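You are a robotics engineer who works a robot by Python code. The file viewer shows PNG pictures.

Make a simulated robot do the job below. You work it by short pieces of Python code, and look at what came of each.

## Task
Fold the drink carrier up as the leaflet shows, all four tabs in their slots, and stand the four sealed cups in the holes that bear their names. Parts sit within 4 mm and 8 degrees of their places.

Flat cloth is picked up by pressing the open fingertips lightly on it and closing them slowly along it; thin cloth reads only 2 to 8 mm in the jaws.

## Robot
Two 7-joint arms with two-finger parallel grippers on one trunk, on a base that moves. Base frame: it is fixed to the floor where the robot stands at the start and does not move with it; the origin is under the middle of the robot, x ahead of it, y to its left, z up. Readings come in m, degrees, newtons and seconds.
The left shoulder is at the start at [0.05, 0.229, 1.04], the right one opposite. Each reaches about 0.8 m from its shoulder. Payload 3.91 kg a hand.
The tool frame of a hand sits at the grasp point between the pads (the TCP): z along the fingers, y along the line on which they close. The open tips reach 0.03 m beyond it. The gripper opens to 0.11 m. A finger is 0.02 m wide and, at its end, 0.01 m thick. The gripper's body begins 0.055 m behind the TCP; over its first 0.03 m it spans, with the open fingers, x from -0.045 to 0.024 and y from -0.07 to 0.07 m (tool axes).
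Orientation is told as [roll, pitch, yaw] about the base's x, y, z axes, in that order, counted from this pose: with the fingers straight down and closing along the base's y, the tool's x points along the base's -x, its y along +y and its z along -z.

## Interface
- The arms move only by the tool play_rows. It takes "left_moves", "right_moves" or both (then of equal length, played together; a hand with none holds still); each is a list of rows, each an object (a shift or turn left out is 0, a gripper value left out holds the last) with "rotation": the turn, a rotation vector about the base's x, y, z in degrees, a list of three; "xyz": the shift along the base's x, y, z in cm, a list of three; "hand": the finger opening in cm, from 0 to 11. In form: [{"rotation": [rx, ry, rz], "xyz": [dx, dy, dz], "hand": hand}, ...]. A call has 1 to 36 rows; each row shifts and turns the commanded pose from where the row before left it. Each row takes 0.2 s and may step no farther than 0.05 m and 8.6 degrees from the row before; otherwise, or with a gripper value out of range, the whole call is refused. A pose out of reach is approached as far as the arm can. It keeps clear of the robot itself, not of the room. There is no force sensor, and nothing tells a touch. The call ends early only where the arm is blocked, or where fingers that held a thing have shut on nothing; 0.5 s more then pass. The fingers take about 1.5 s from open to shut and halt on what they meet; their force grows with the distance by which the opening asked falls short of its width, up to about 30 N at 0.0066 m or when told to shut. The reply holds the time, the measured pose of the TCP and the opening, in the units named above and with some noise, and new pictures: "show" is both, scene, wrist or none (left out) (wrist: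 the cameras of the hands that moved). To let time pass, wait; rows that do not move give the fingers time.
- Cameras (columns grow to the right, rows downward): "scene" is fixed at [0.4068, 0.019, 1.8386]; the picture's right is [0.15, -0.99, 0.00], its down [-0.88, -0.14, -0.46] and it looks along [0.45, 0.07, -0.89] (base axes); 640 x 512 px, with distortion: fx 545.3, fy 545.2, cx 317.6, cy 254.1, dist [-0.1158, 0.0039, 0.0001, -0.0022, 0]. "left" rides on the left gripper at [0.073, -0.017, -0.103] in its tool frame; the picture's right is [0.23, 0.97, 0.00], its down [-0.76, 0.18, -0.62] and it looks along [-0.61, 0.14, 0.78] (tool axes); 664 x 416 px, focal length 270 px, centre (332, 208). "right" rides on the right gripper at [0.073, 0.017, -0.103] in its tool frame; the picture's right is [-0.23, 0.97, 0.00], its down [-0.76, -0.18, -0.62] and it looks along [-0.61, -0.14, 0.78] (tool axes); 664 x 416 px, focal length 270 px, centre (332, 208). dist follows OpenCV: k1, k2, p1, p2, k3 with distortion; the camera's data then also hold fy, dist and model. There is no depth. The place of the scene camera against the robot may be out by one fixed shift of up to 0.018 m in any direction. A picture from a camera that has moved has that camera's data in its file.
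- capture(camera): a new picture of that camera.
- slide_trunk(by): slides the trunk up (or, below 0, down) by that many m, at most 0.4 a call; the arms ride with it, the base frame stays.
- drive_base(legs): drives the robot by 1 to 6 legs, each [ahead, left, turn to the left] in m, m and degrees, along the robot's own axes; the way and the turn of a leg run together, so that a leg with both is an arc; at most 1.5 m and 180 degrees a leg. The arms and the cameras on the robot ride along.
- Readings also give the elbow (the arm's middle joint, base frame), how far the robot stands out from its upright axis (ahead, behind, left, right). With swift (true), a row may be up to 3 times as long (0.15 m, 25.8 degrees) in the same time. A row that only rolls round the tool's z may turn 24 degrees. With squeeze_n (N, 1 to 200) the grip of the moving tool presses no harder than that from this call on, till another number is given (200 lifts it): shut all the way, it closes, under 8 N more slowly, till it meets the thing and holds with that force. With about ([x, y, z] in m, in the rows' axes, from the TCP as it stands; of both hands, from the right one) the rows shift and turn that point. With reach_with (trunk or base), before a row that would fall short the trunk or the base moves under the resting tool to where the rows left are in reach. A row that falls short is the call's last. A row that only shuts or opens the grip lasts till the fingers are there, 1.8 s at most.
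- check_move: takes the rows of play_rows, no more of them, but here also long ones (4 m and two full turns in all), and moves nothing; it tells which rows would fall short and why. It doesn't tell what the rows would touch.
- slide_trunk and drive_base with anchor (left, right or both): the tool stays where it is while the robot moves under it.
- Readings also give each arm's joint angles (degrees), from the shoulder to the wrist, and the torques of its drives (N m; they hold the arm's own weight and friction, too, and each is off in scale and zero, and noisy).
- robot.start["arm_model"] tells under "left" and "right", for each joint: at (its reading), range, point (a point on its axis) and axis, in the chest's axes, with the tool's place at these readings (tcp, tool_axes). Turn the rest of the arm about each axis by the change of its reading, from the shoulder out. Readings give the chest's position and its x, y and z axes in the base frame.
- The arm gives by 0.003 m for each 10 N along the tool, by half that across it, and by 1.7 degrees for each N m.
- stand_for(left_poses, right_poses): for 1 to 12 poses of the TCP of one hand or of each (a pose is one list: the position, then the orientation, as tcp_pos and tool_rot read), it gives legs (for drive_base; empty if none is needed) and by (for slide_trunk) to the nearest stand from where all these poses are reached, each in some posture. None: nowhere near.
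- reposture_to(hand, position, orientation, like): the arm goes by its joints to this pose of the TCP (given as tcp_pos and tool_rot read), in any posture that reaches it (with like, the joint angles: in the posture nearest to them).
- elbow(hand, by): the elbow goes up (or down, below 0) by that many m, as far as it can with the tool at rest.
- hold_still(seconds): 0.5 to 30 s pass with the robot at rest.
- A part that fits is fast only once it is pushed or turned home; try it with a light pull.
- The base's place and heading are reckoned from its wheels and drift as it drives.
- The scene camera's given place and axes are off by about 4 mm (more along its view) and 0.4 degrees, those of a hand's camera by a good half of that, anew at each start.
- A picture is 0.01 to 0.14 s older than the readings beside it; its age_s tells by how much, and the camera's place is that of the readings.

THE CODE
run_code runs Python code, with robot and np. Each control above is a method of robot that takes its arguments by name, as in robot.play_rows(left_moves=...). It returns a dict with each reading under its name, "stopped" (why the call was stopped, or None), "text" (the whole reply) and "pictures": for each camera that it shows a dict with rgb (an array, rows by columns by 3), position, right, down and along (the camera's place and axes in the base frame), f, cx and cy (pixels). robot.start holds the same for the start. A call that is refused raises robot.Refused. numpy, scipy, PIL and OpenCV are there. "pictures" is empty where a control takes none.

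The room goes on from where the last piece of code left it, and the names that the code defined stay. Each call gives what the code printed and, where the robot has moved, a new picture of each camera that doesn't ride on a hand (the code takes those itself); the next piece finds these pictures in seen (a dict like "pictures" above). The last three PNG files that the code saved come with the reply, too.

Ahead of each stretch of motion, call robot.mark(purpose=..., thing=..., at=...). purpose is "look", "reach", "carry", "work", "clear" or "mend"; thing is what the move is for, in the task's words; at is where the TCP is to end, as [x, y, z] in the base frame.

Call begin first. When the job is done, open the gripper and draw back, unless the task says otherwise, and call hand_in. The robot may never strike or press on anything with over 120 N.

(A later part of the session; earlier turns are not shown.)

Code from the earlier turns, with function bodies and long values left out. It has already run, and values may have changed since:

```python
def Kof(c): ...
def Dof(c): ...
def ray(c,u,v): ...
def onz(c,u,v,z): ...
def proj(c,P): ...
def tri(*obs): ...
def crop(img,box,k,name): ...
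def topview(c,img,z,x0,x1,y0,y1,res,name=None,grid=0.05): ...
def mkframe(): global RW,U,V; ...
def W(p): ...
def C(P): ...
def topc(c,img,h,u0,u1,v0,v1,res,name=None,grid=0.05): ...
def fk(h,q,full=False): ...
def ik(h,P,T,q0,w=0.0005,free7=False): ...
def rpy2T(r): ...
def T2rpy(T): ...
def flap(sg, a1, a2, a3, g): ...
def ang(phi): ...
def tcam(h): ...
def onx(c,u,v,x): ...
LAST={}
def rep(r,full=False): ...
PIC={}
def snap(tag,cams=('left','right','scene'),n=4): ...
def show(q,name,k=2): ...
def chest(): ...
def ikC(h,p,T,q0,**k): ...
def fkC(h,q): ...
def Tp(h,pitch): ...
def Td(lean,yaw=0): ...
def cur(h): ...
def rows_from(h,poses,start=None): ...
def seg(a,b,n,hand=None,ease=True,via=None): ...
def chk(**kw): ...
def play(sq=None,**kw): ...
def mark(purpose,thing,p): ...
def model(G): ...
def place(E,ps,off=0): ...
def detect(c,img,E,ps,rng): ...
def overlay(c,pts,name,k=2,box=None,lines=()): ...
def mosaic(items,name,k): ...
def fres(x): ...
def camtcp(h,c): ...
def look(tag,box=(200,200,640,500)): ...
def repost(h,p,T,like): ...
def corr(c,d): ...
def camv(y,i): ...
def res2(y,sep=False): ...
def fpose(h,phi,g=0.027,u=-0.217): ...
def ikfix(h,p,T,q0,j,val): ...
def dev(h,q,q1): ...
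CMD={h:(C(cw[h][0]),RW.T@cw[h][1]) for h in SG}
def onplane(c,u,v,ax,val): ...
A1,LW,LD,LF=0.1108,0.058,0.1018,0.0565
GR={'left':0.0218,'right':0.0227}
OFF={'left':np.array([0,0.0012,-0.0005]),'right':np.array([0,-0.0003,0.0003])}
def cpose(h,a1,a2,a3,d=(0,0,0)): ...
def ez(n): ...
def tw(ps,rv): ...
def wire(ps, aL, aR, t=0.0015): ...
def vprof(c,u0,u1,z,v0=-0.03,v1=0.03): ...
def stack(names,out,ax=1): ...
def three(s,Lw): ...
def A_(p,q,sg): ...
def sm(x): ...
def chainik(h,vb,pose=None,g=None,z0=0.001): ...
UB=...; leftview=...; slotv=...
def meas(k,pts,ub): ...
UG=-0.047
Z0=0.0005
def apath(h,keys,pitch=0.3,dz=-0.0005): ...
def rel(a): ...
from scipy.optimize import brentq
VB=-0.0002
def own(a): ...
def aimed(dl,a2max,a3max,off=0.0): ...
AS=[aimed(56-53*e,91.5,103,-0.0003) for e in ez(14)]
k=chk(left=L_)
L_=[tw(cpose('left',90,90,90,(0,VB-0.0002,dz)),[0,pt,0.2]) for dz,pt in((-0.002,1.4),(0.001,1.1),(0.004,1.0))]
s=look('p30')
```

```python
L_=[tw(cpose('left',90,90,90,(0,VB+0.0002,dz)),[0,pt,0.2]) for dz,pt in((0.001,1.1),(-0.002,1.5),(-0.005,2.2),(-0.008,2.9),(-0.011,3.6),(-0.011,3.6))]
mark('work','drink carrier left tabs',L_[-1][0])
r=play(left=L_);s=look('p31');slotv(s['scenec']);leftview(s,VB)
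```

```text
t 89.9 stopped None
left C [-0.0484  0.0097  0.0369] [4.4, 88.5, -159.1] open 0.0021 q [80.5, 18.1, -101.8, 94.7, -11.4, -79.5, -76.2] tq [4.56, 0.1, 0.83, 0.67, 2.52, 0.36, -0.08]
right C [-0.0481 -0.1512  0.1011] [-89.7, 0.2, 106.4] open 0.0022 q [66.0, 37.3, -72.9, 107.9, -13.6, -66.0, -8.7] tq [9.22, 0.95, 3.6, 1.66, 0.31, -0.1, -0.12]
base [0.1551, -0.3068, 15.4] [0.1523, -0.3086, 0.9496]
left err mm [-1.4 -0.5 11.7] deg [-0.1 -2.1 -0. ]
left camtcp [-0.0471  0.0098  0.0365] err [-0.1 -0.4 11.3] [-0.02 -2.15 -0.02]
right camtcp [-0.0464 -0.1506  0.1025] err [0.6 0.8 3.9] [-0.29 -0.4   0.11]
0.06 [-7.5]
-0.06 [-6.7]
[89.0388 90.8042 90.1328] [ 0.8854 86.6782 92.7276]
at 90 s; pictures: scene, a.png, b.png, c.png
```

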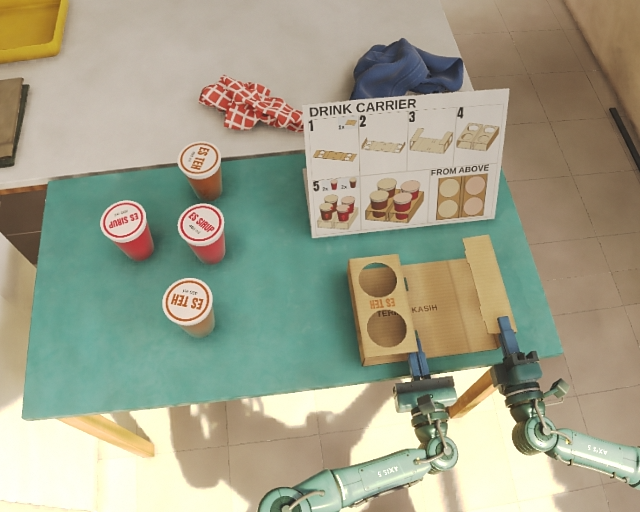

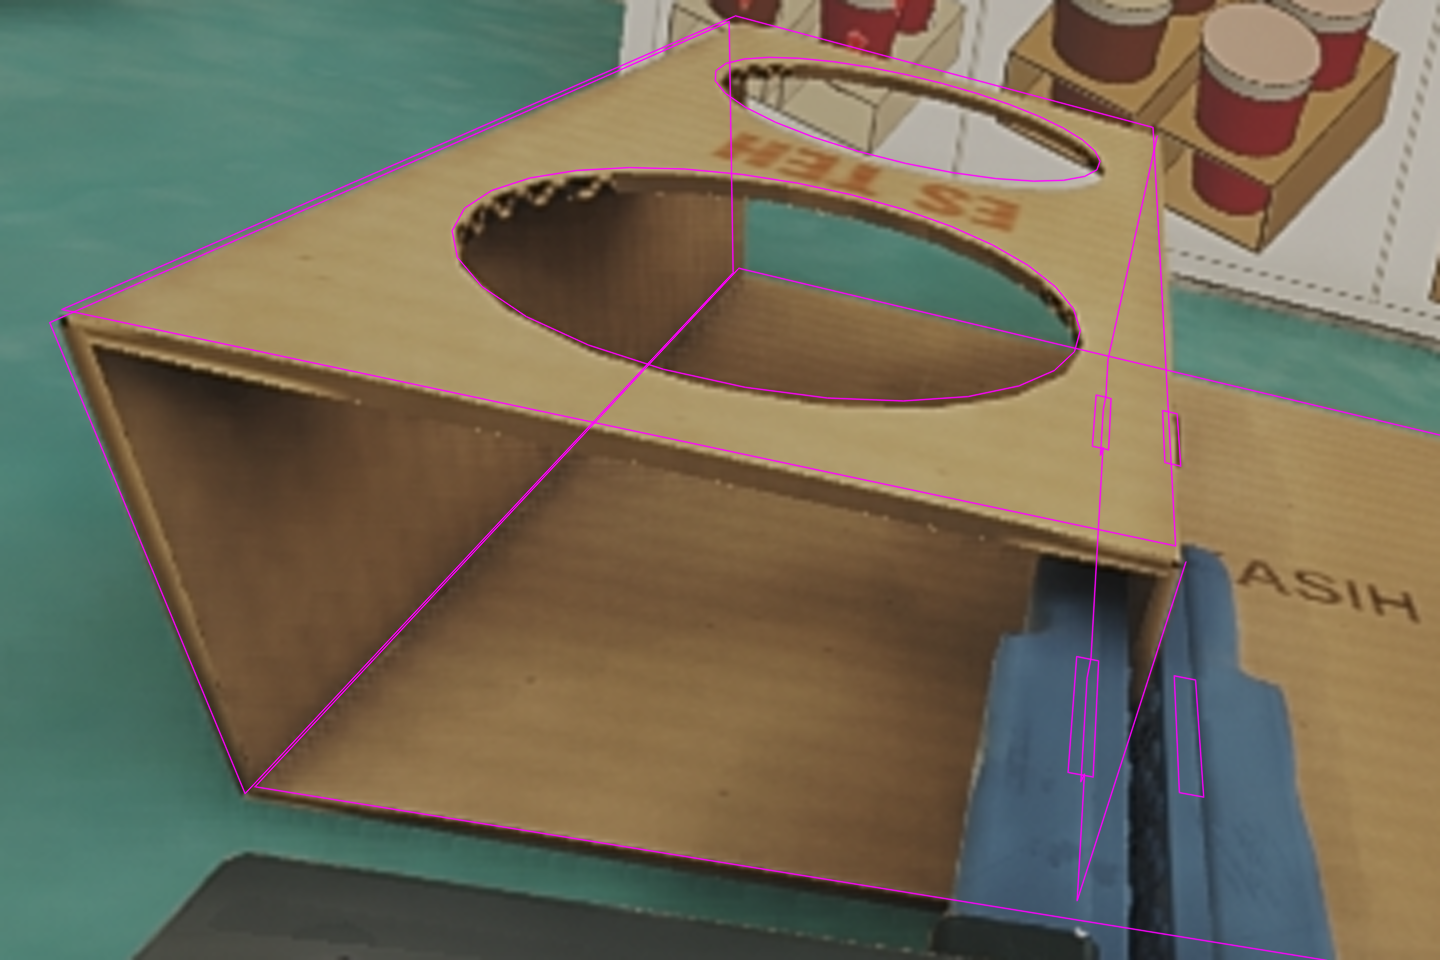

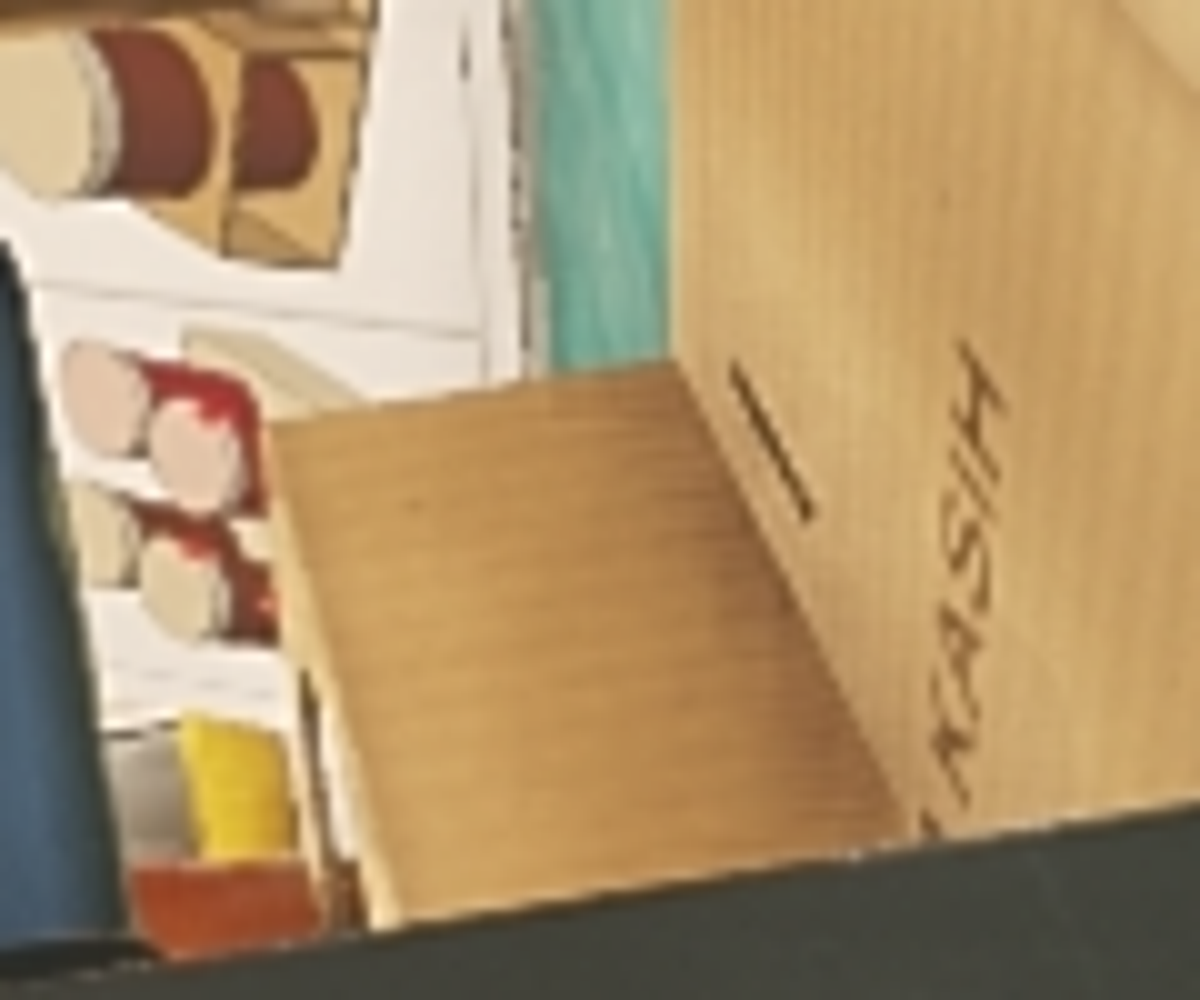

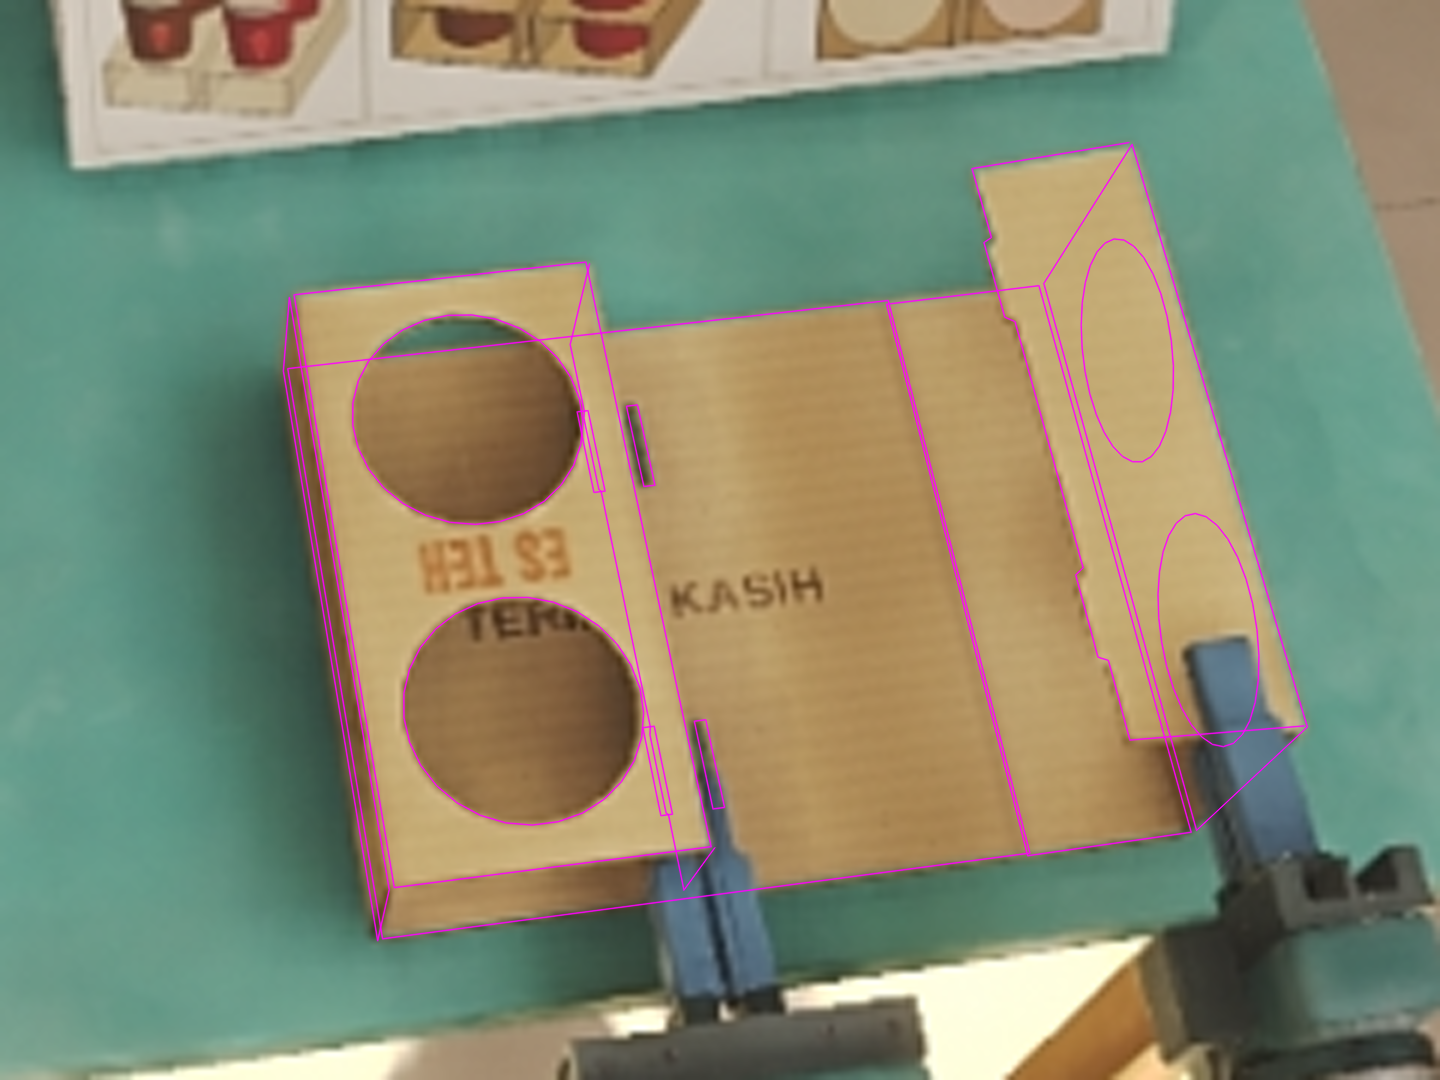

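```python
L_=[tw(cpose('left',90,90,90,(0,VB+0.0002,dz)),[0,pt,0.2]) for dz,pt in((-0.006,2.8),(-0.002,2.1),(0.001,1.75),(0.004,1.7))]
mark('work','drink carrier left tabs',L_[-1][0])
r=play(left=L_);s=look('p32');slotv(s['scenec']);leftview(s,VB)
```

```text
t 91.1 stopped None
left C [-0.0477  0.0116  0.0411] [7.4, 88.4, -156.4] open 0.002 q [81.1, 18.6, -101.4, 95.5, -10.9, -79.5, -76.7] tq [13.99, 1.02, 6.09, 0.84, -0.82, -0.81, -0.03]
right C [-0.0481 -0.1511  0.1011] [-89.7, 0.3, 106.4] open 0.0022 q [66.1, 37.3, -72.9, 108.1, -13.6, -66.2, -8.8] tq [8.64, 1.6, 3.52, 1.17, 0.42, 0.04, -0.07]
base [0.1551, -0.3069, 15.4] [0.1532, -0.3062, 0.9497]
left err mm [-0.7  1.4  0.9] deg [-0.2 -0.1 -0.3]
left camtcp [-0.0464  0.0089  0.0404] err [ 0.6 -1.3  0.2] [-0.09 -0.1  -0.33]
right camtcp [-0.0465 -0.1504  0.1025] err [0.5 1.  3.9] [-0.31 -0.4   0.11]
0.06 [-8.1]
-0.06 [-7.4]
[89.9187 87.7016 92.2943] [ 0.8595 86.8328 92.6166]
at 91 s; pictures: scene, a.png, b.png, c.png
```

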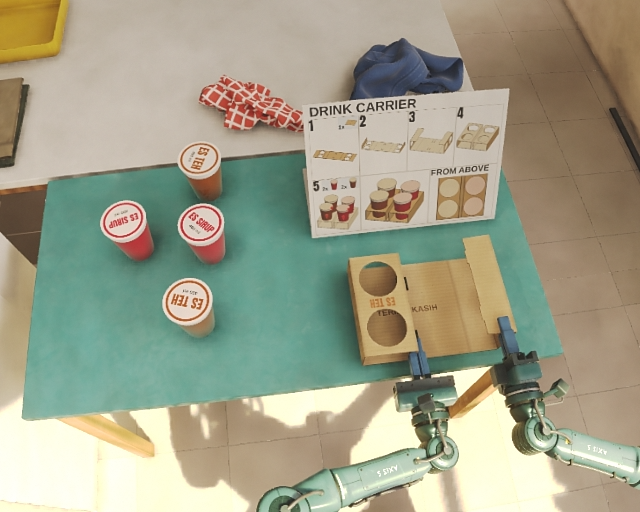

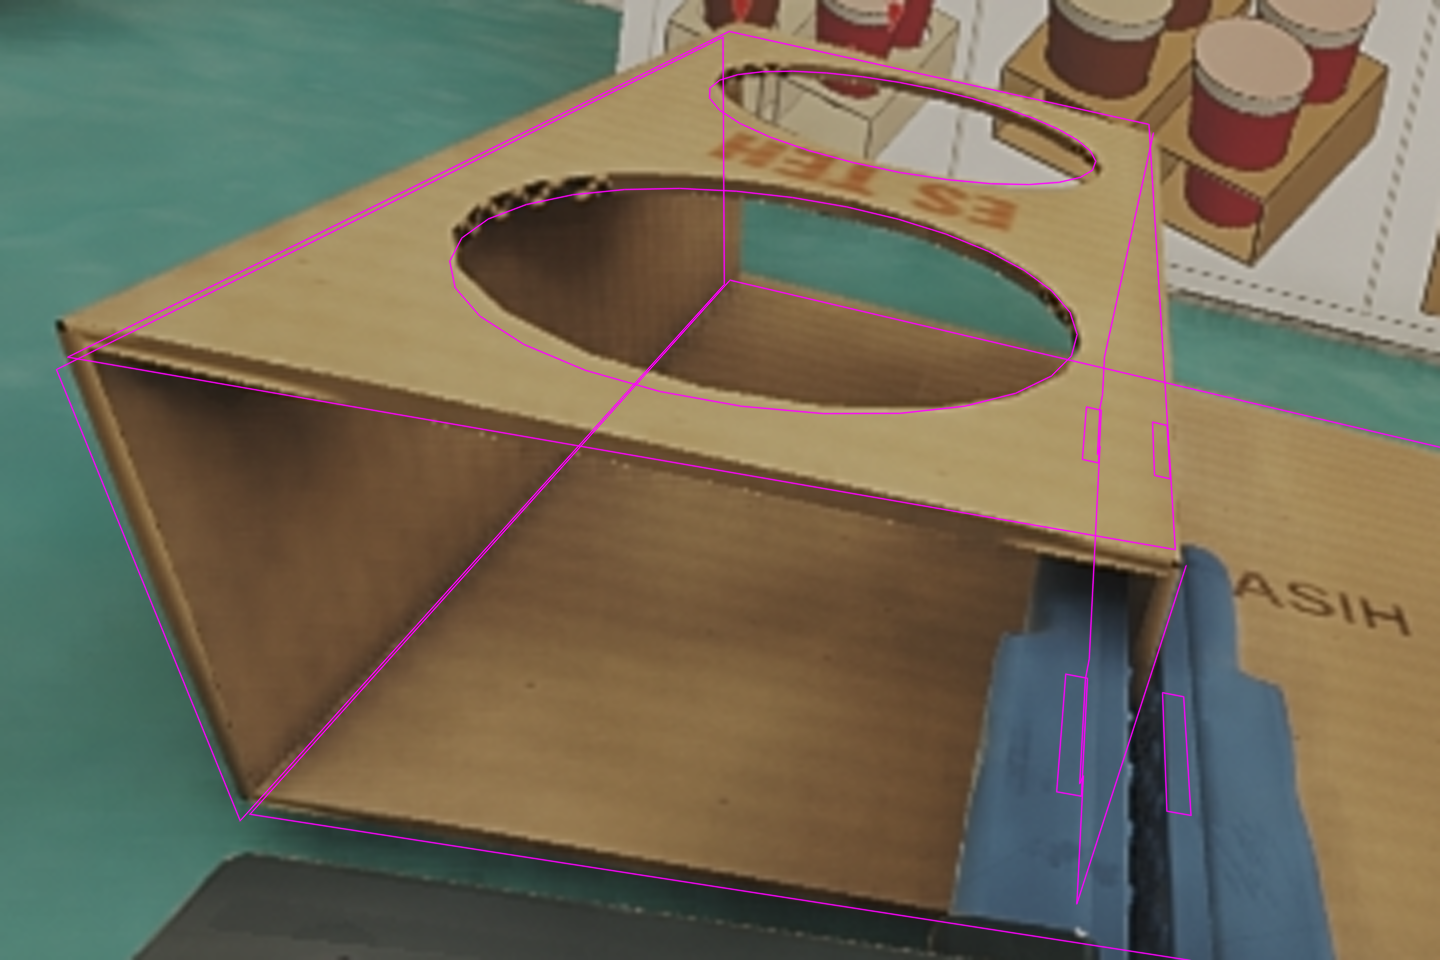

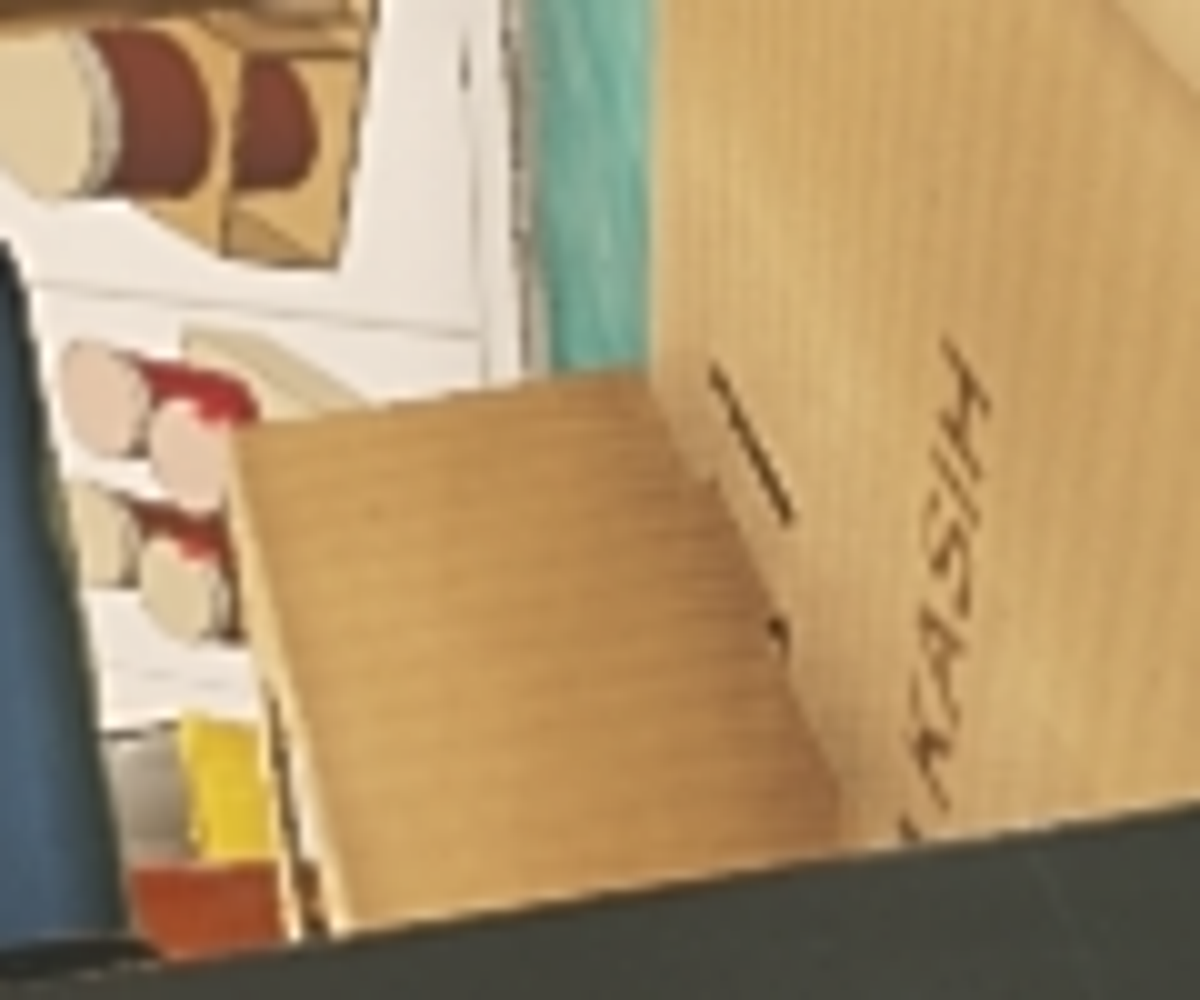

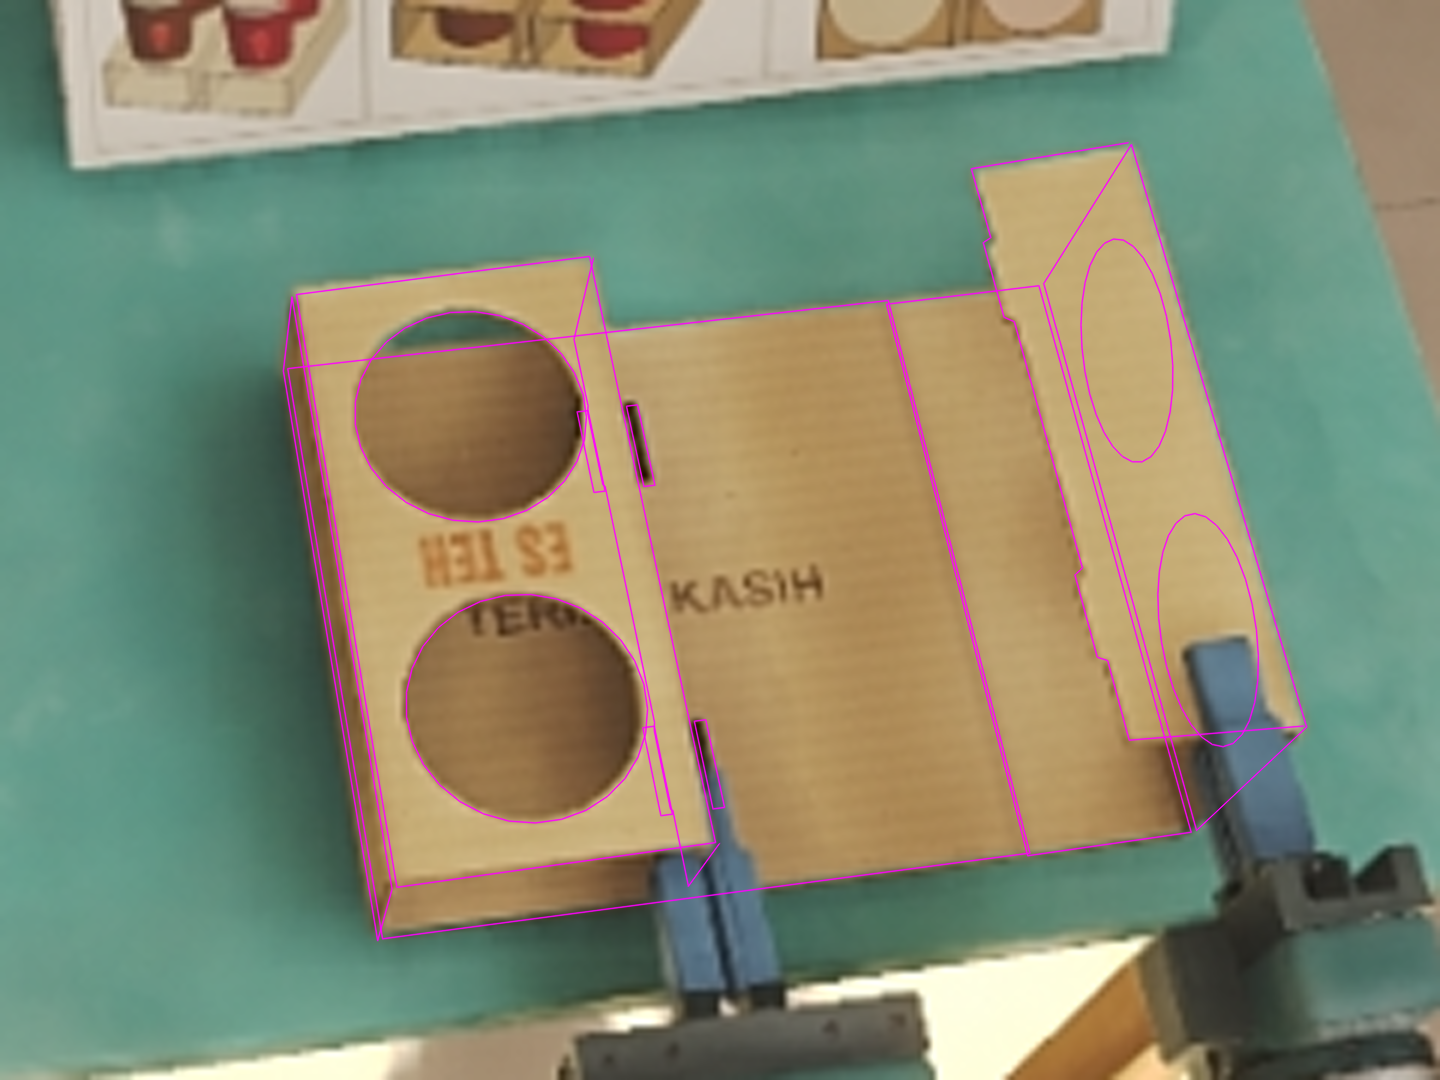

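```python
VB=0.0002
def vpose(h,dz,pt,dv=0): return tw(cpose(h,90,90,90,(0,VB+dv,dz)),[0,pt,0.2 if h=='left' else 0])
L_=[tw(cpose('left',*aimed(d,90.5,103,-0.0003),(0,VB,0)),[0,1.6,0.2]) for d in(5,10,15,17,14,9)]
L_+=[tw(cpose('left',86,89,91.2,(0,VB,0)),[0,1.6,0.2])]
L_+=[vpose('left',dz,pt) for dz,pt in((0.0055,1.6),(0.004,1.6),(0.0025,1.6),(0.001,1.7),(-0.001,1.9),(-0.004,2.4),(-0.007,2.9),(-0.010,3.3),(-0.012,3.6),(-0.012,3.6))]
print(np.array([p[0] for p in L_]))
mark('work','drink carrier left tabs',L_[-1][0])
r=play(left=L_);s=look('p33');slotv(s['scenec']);crop(s['right']['rgb']*1.3,(410,170,470,250),10,'t1.png')
L_=[vpose('left',dz,pt) for dz,pt in((-0.006,2.8),(-0.002,2.1),(0.001,1.75),(0.004,1.7))]
r=play(left=L_);s=look('p34');slotv(s['scenec']);crop(s['right']['rgb']*1.3,(410,170,470,250),10,'t2.png');leftview(s,VB);stack(['t1.png','t2.png'],'b.png')
```

```text
[[-0.047   0.0147  0.046 ]
 [-0.047   0.0206  0.056 ]
 [-0.047   0.0284  0.0661]
 [-0.047   0.0321  0.0701]
 [-0.047   0.0267  0.0641]
 [-0.047   0.0192  0.054 ]
 [-0.047   0.0134  0.045 ]
 [-0.047   0.0104  0.0417]
 [-0.047   0.0104  0.0402]
 [-0.047   0.0104  0.0387]
 [-0.047   0.0104  0.0372]
 [-0.047   0.0104  0.0352]
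 [-0.047   0.0104  0.0322]
 [-0.047   0.0104  0.0292]
 [-0.047   0.0104  0.0262]
 [-0.047   0.0104  0.0242]
 [-0.047   0.0104  0.0242]]
t 94.5 stopped None
left C [-0.0465  0.0097  0.0395] [19.0, 88.4, -144.8] open 0.002 q [80.5, 18.3, -101.2, 94.8, -11.3, -79.3, -76.3] tq [-0.23, 0.54, -1.64, -0.99, 3.47, 0.59, 0.01]
right C [-0.0481 -0.1513  0.1011] [-89.7, 0.2, 106.4] open 0.0022 q [66.0, 37.3, -72.9, 107.8, -13.6, -66.0, -8.6] tq [9.28, 0.56, 3.9, 1.98, 0.05, -0.01, -0.06]
base [0.1551, -0.3068, 15.4] [0.1512, -0.3066, 0.9506]
left err mm [ 0.5 -0.7 15.3] deg [-0.5 -2.1 -0.3]
left camtcp [-0.0473  0.0086  0.0396] err [-0.3 -1.8 15.4] [-0.42 -2.11 -0.22]
right camtcp [-0.0464 -0.1508  0.1024] err [0.6 0.6 3.8] [-0.28 -0.41  0.08]
0.06 [-7.4]
-0.06 [-6.8]
t 95.6 stopped None
left C [-0.0475  0.0106  0.0406] [13.2, 88.4, -150.4] open 0.002 q [80.8, 18.5, -101.1, 95.4, -11.0, -79.5, -76.7] tq [13.15, 0.53, 5.8, 0.03, -0.49, -0.82, -0.11]
right C [-0.0481 -0.1511  0.101 ] [-89.7, 0.3, 106.4] open 0.0022 q [66.1, 37.3, -72.9, 108.1, -13.6, -66.2, -8.8] tq [8.73, 1.55, 3.7, 1.12, 0.38, 0.0, -0.03]
base [0.1551, -0.3068, 15.4] [0.1531, -0.3064, 0.9491]
left err mm [-0.5  0.2  0.4] deg [-0.4 -0.1 -0.1]
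left camtcp [-0.0484  0.009   0.0422] err [-1.4 -1.4  2. ] [-0.32 -0.22 -0.25]
right camtcp [-0.0465 -0.1505  0.1024] err [0.5 0.9 3.8] [-0.32 -0.39  0.1 ]
0.06 [-7.4]
-0.06 [-6.8]
[90.2665 86.342  93.0743] [ 0.8473 86.5542 92.9228]
at 96 s; pictures: scene, a.png, c.png, b.png
```

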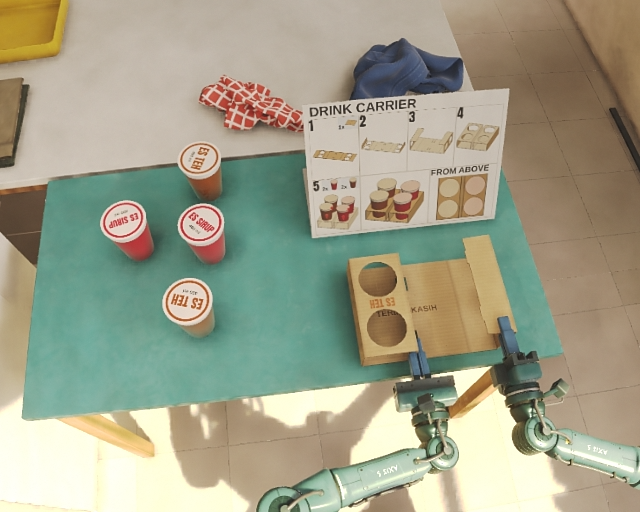

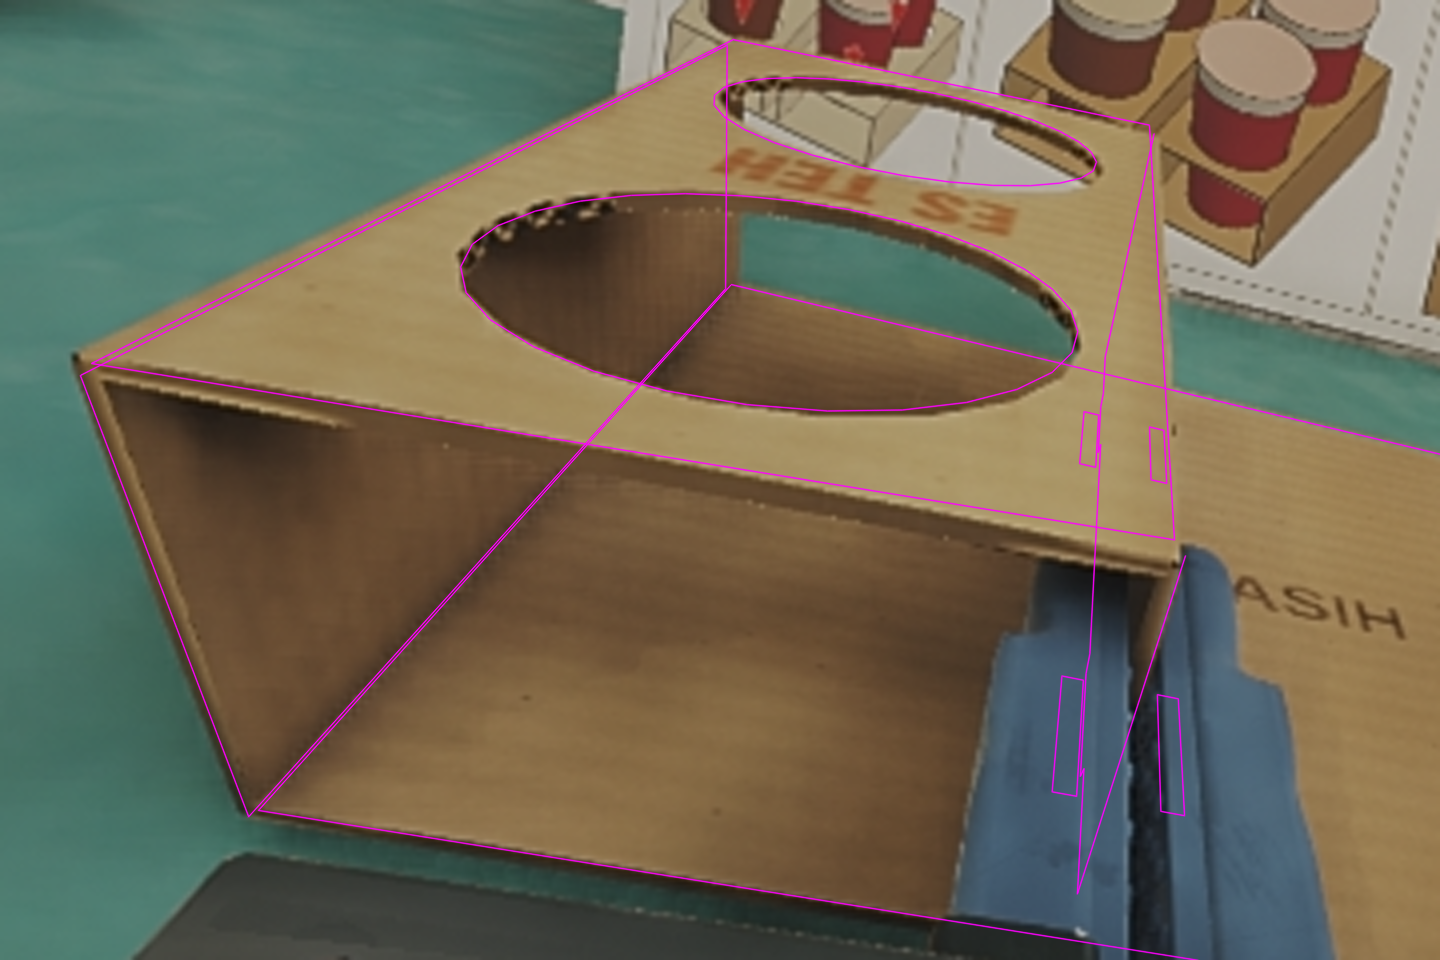

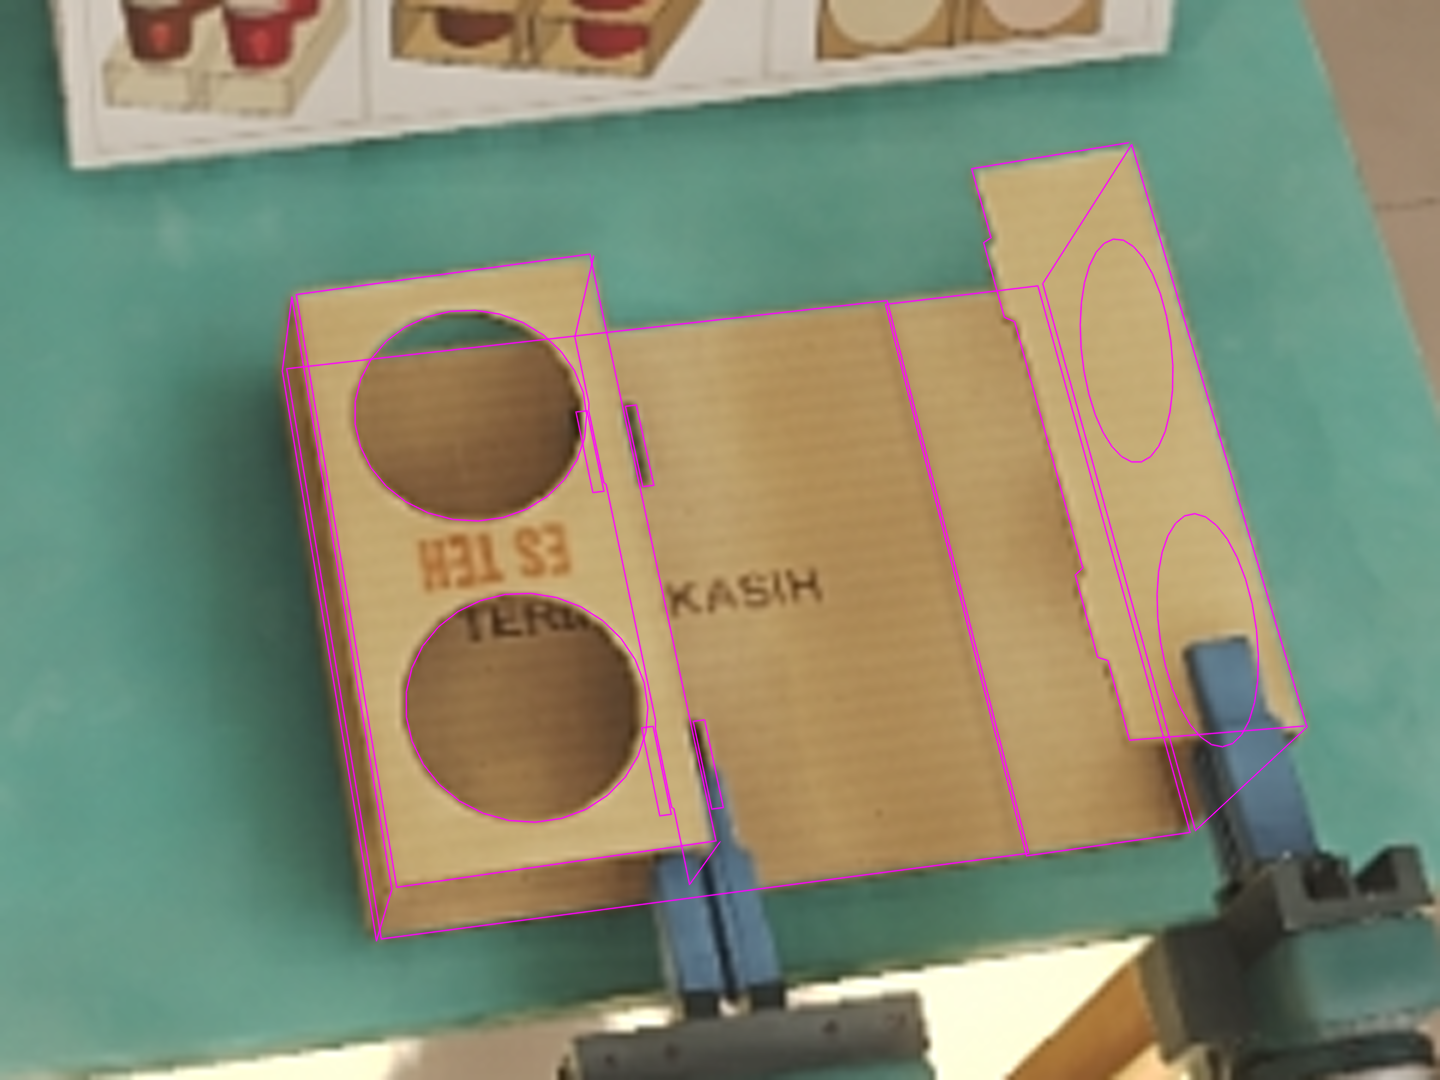

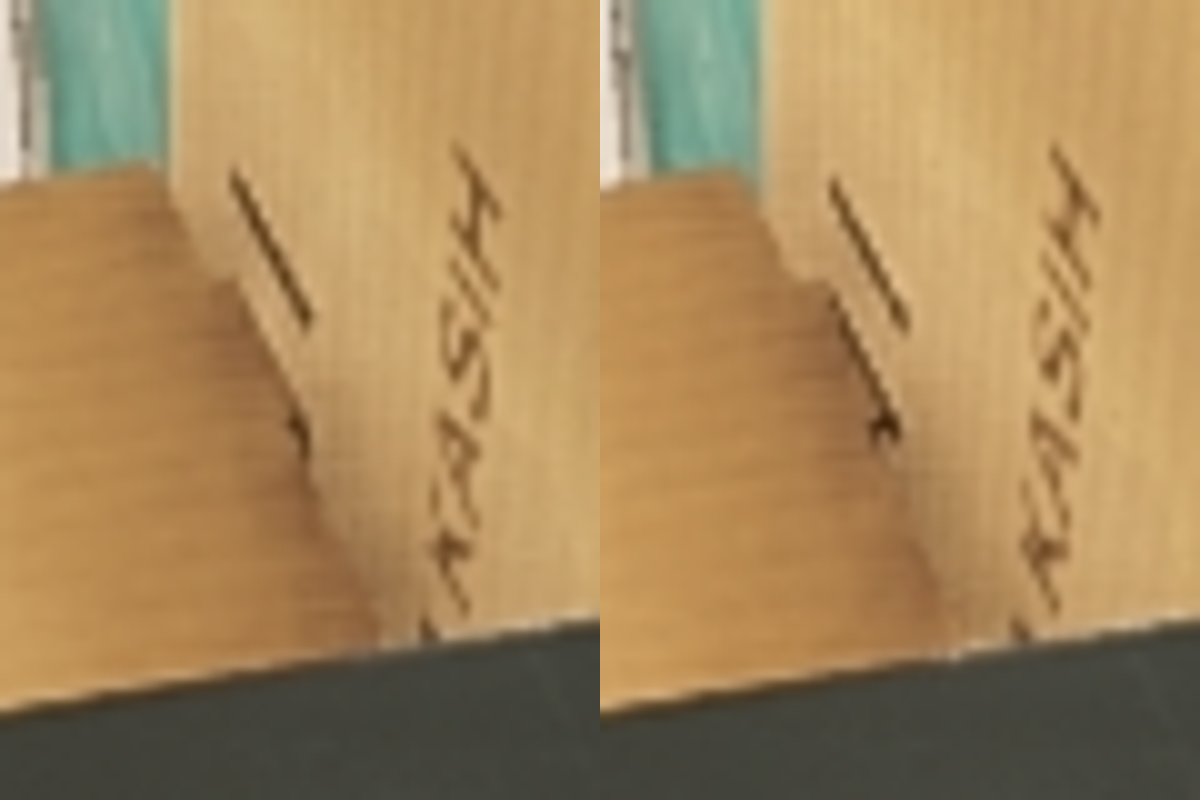

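```python
import inspect
print(CMD)
print(VB, UB, UG, GR, OFF, Z0)
look('n0')
```

```text
{'left': (array([-0.047 ,  0.0104,  0.0402]), array([[ 0.0297,  0.0035,  0.9996],
       [ 0.0001, -1.    ,  0.0035],
       [ 0.9996, -0.0001, -0.0297]])), 'right': (array([-0.047 , -0.1514,  0.0986]), array([[-0.    , -0.014 ,  0.9999],
       [-1.    ,  0.    ,  0.    ],
       [-0.    , -0.9999, -0.014 ]]))}
0.0002 0.06 -0.047 {'left': 0.0218, 'right': 0.0227} {'left': array([ 0.    ,  0.0012, -0.0005]), 'right': array([ 0.    , -0.0003,  0.0003])} 0.0005
left camtcp [-0.0484  0.009   0.0422] err [-1.4 -1.4  2. ] [-0.32 -0.22 -0.25]
right camtcp [-0.0465 -0.1505  0.1024] err [0.5 0.9 3.8] [-0.32 -0.39  0.1 ]
at 96 s; pictures: a.png, b.png, c.png
```

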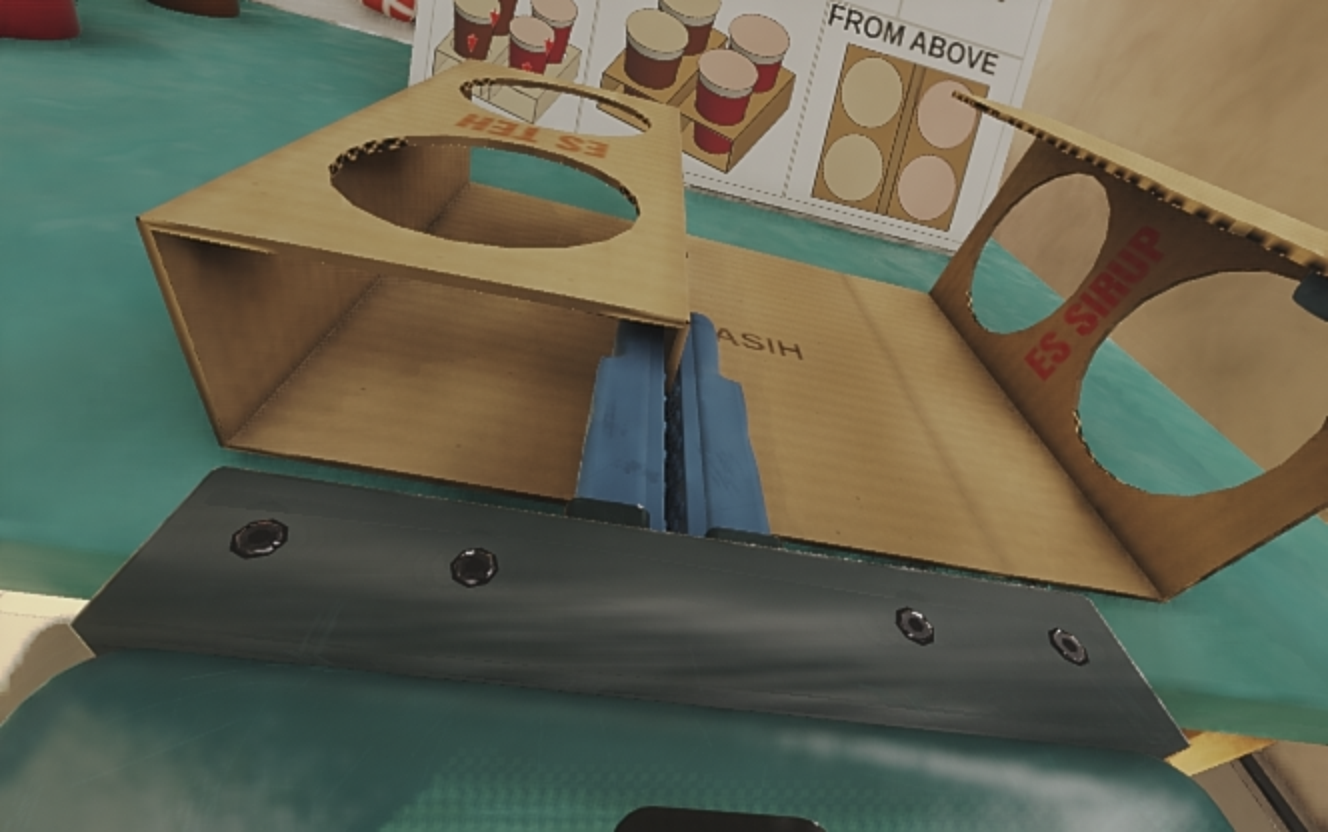

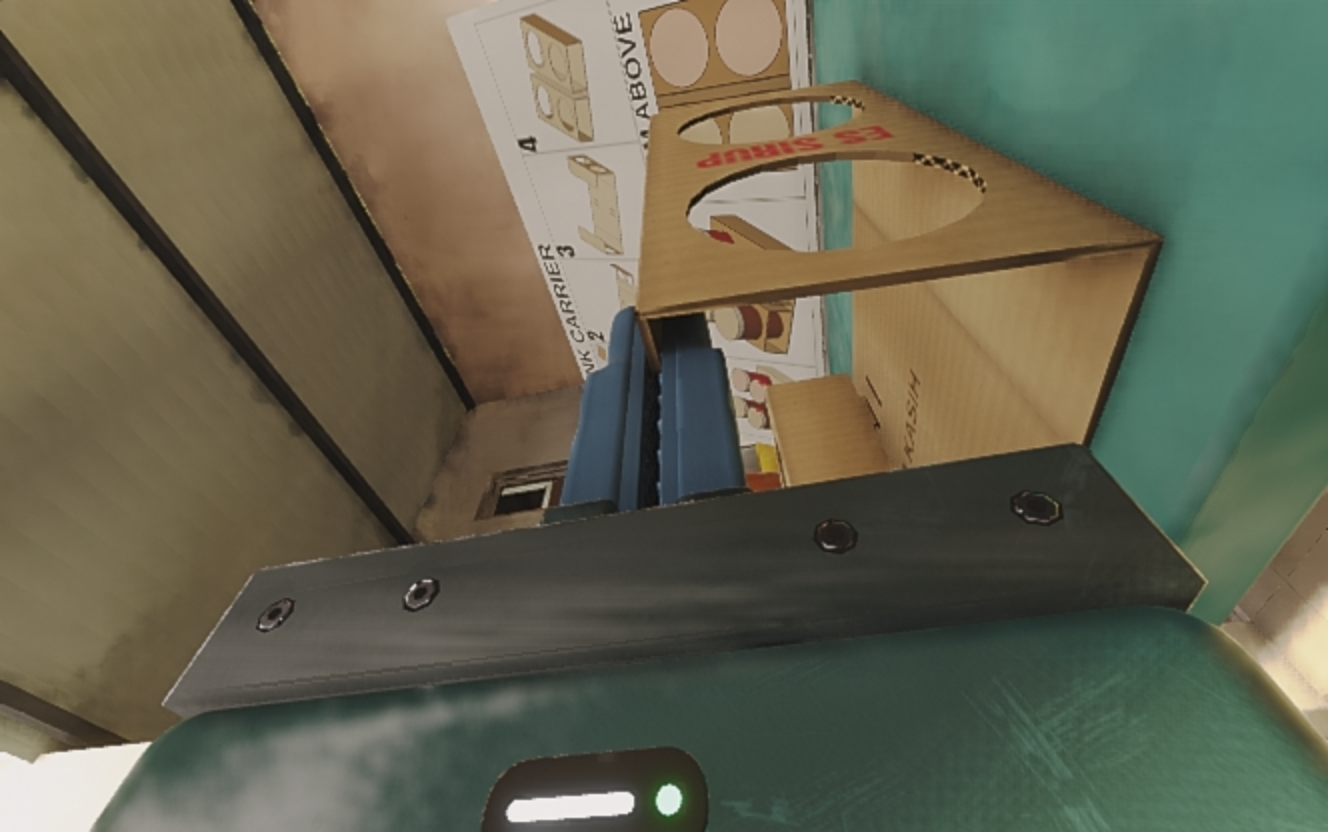

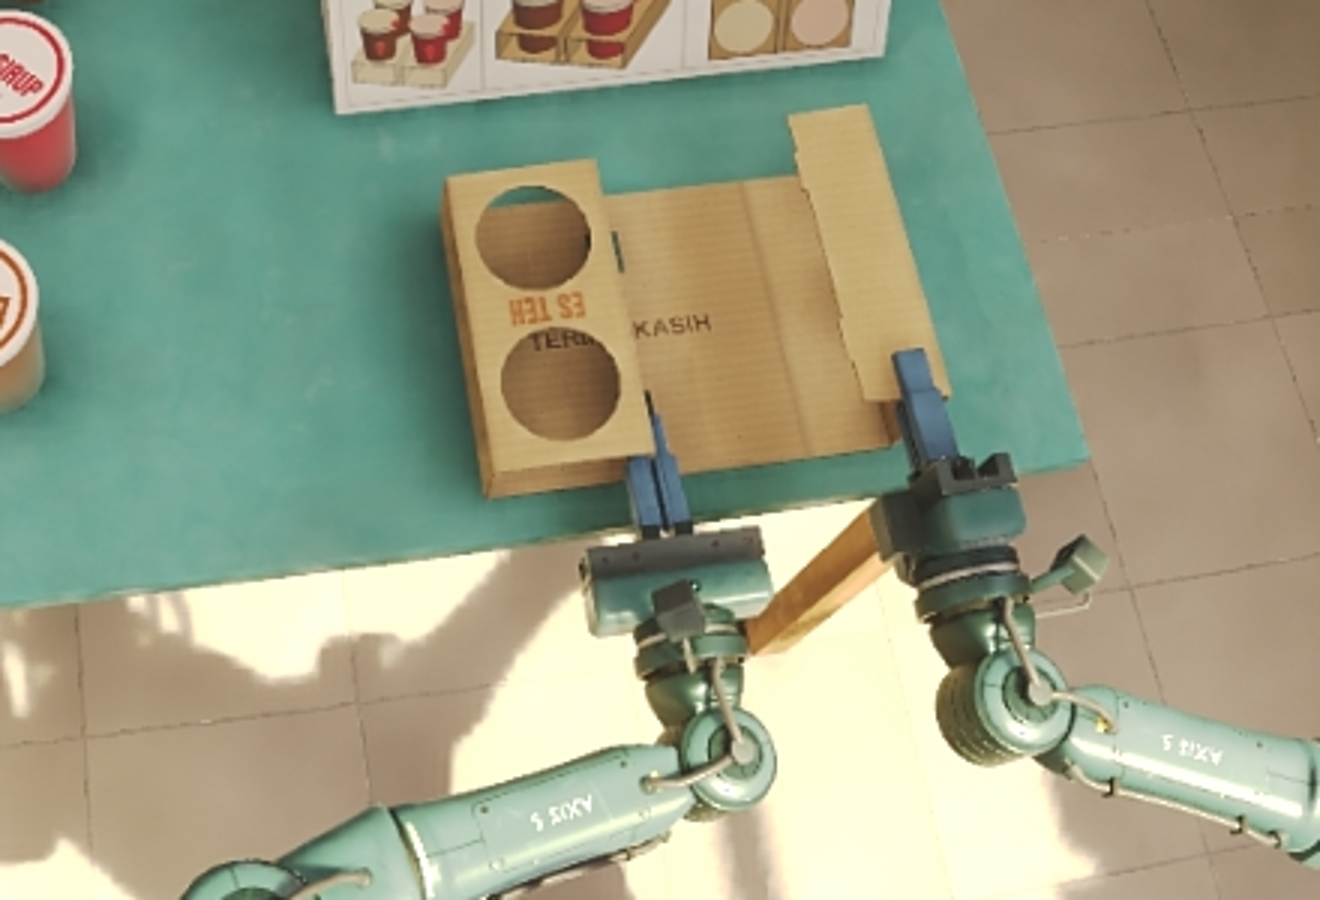

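```python
s=PIC['n0']
slotv(s['scenec'])
crop(s['right']['rgb']*1.3,(360,150,480,250),10,'a.png')
crop(s['scene']['rgb'],(260,40,540,250),5,'b.png')
crop(s['scene']['rgb'],(0,0,640,512),2,'c.png')
print(list(PIC.keys()))
print(LAST['text'])
```

```text
0.06 [-7.4]
-0.06 [-6.8]
['p1', 'p2', 'p3', 'p4', 'p5', 'p6', 'p7', 'p8', 'p9', 'p10', 'p11', 'p12', 'p13', 'p14', 'p15', 'p16', 'p17', 'p18', 'p19', 'p20', 'p21', 'p22', 'p23', 'p24', 'p25', 'p26', 'p27', 'p28', 'p29', 'p30', 'p31', 'p32', 'p33', 'p34', 'n0']
t: 95.6
left_tcp_pos: [0.7342, -0.1148, 0.8215]
left_tool_rot: [13.2, 88.4, -150.4]
left_opening: 0.002
left_joint angles: [80.8, 18.5, -101.1, 95.4, -11.0, -79.5, -76.7]
left_joint torques: [13.15, 0.53, 5.8, 0.03, -0.49, -0.82, -0.11]
left_elbow: [0.4025, 0.0843, 0.8971]
right_tcp_pos: [0.779, -0.2701, 0.8819]
right_tool_rot: [-89.7, 0.3, 106.4]
right_opening: 0.0022
right_joint angles: [66.1, 37.3, -72.9, 108.1, -13.6, -66.2, -8.8]
right_joint torques: [8.73, 1.55, 3.7, 1.12, 0.38, 0.0, -0.03]
right_elbow: [0.539, -0.6161, 0.8495]
left joints allow a turn about the tool's z of: [130.0, -260.0]
trunk travel left (down, up): [-0.17, 0.333]
robot x, y, heading: [0.1551, -0.3068, 15.4]
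stands out: [0.643, 0.295, 0.369, 0.467]
chest position: [0.1531, -0.3064, 0.9491]
chest axes: [[0.9634, 0.2679, 0.0006], [-0.2679, 0.9634, 0.0], [-0.0006, -0.0002, 1.0]]
at 96 s; pictures: a.png, b.png, c.png
```

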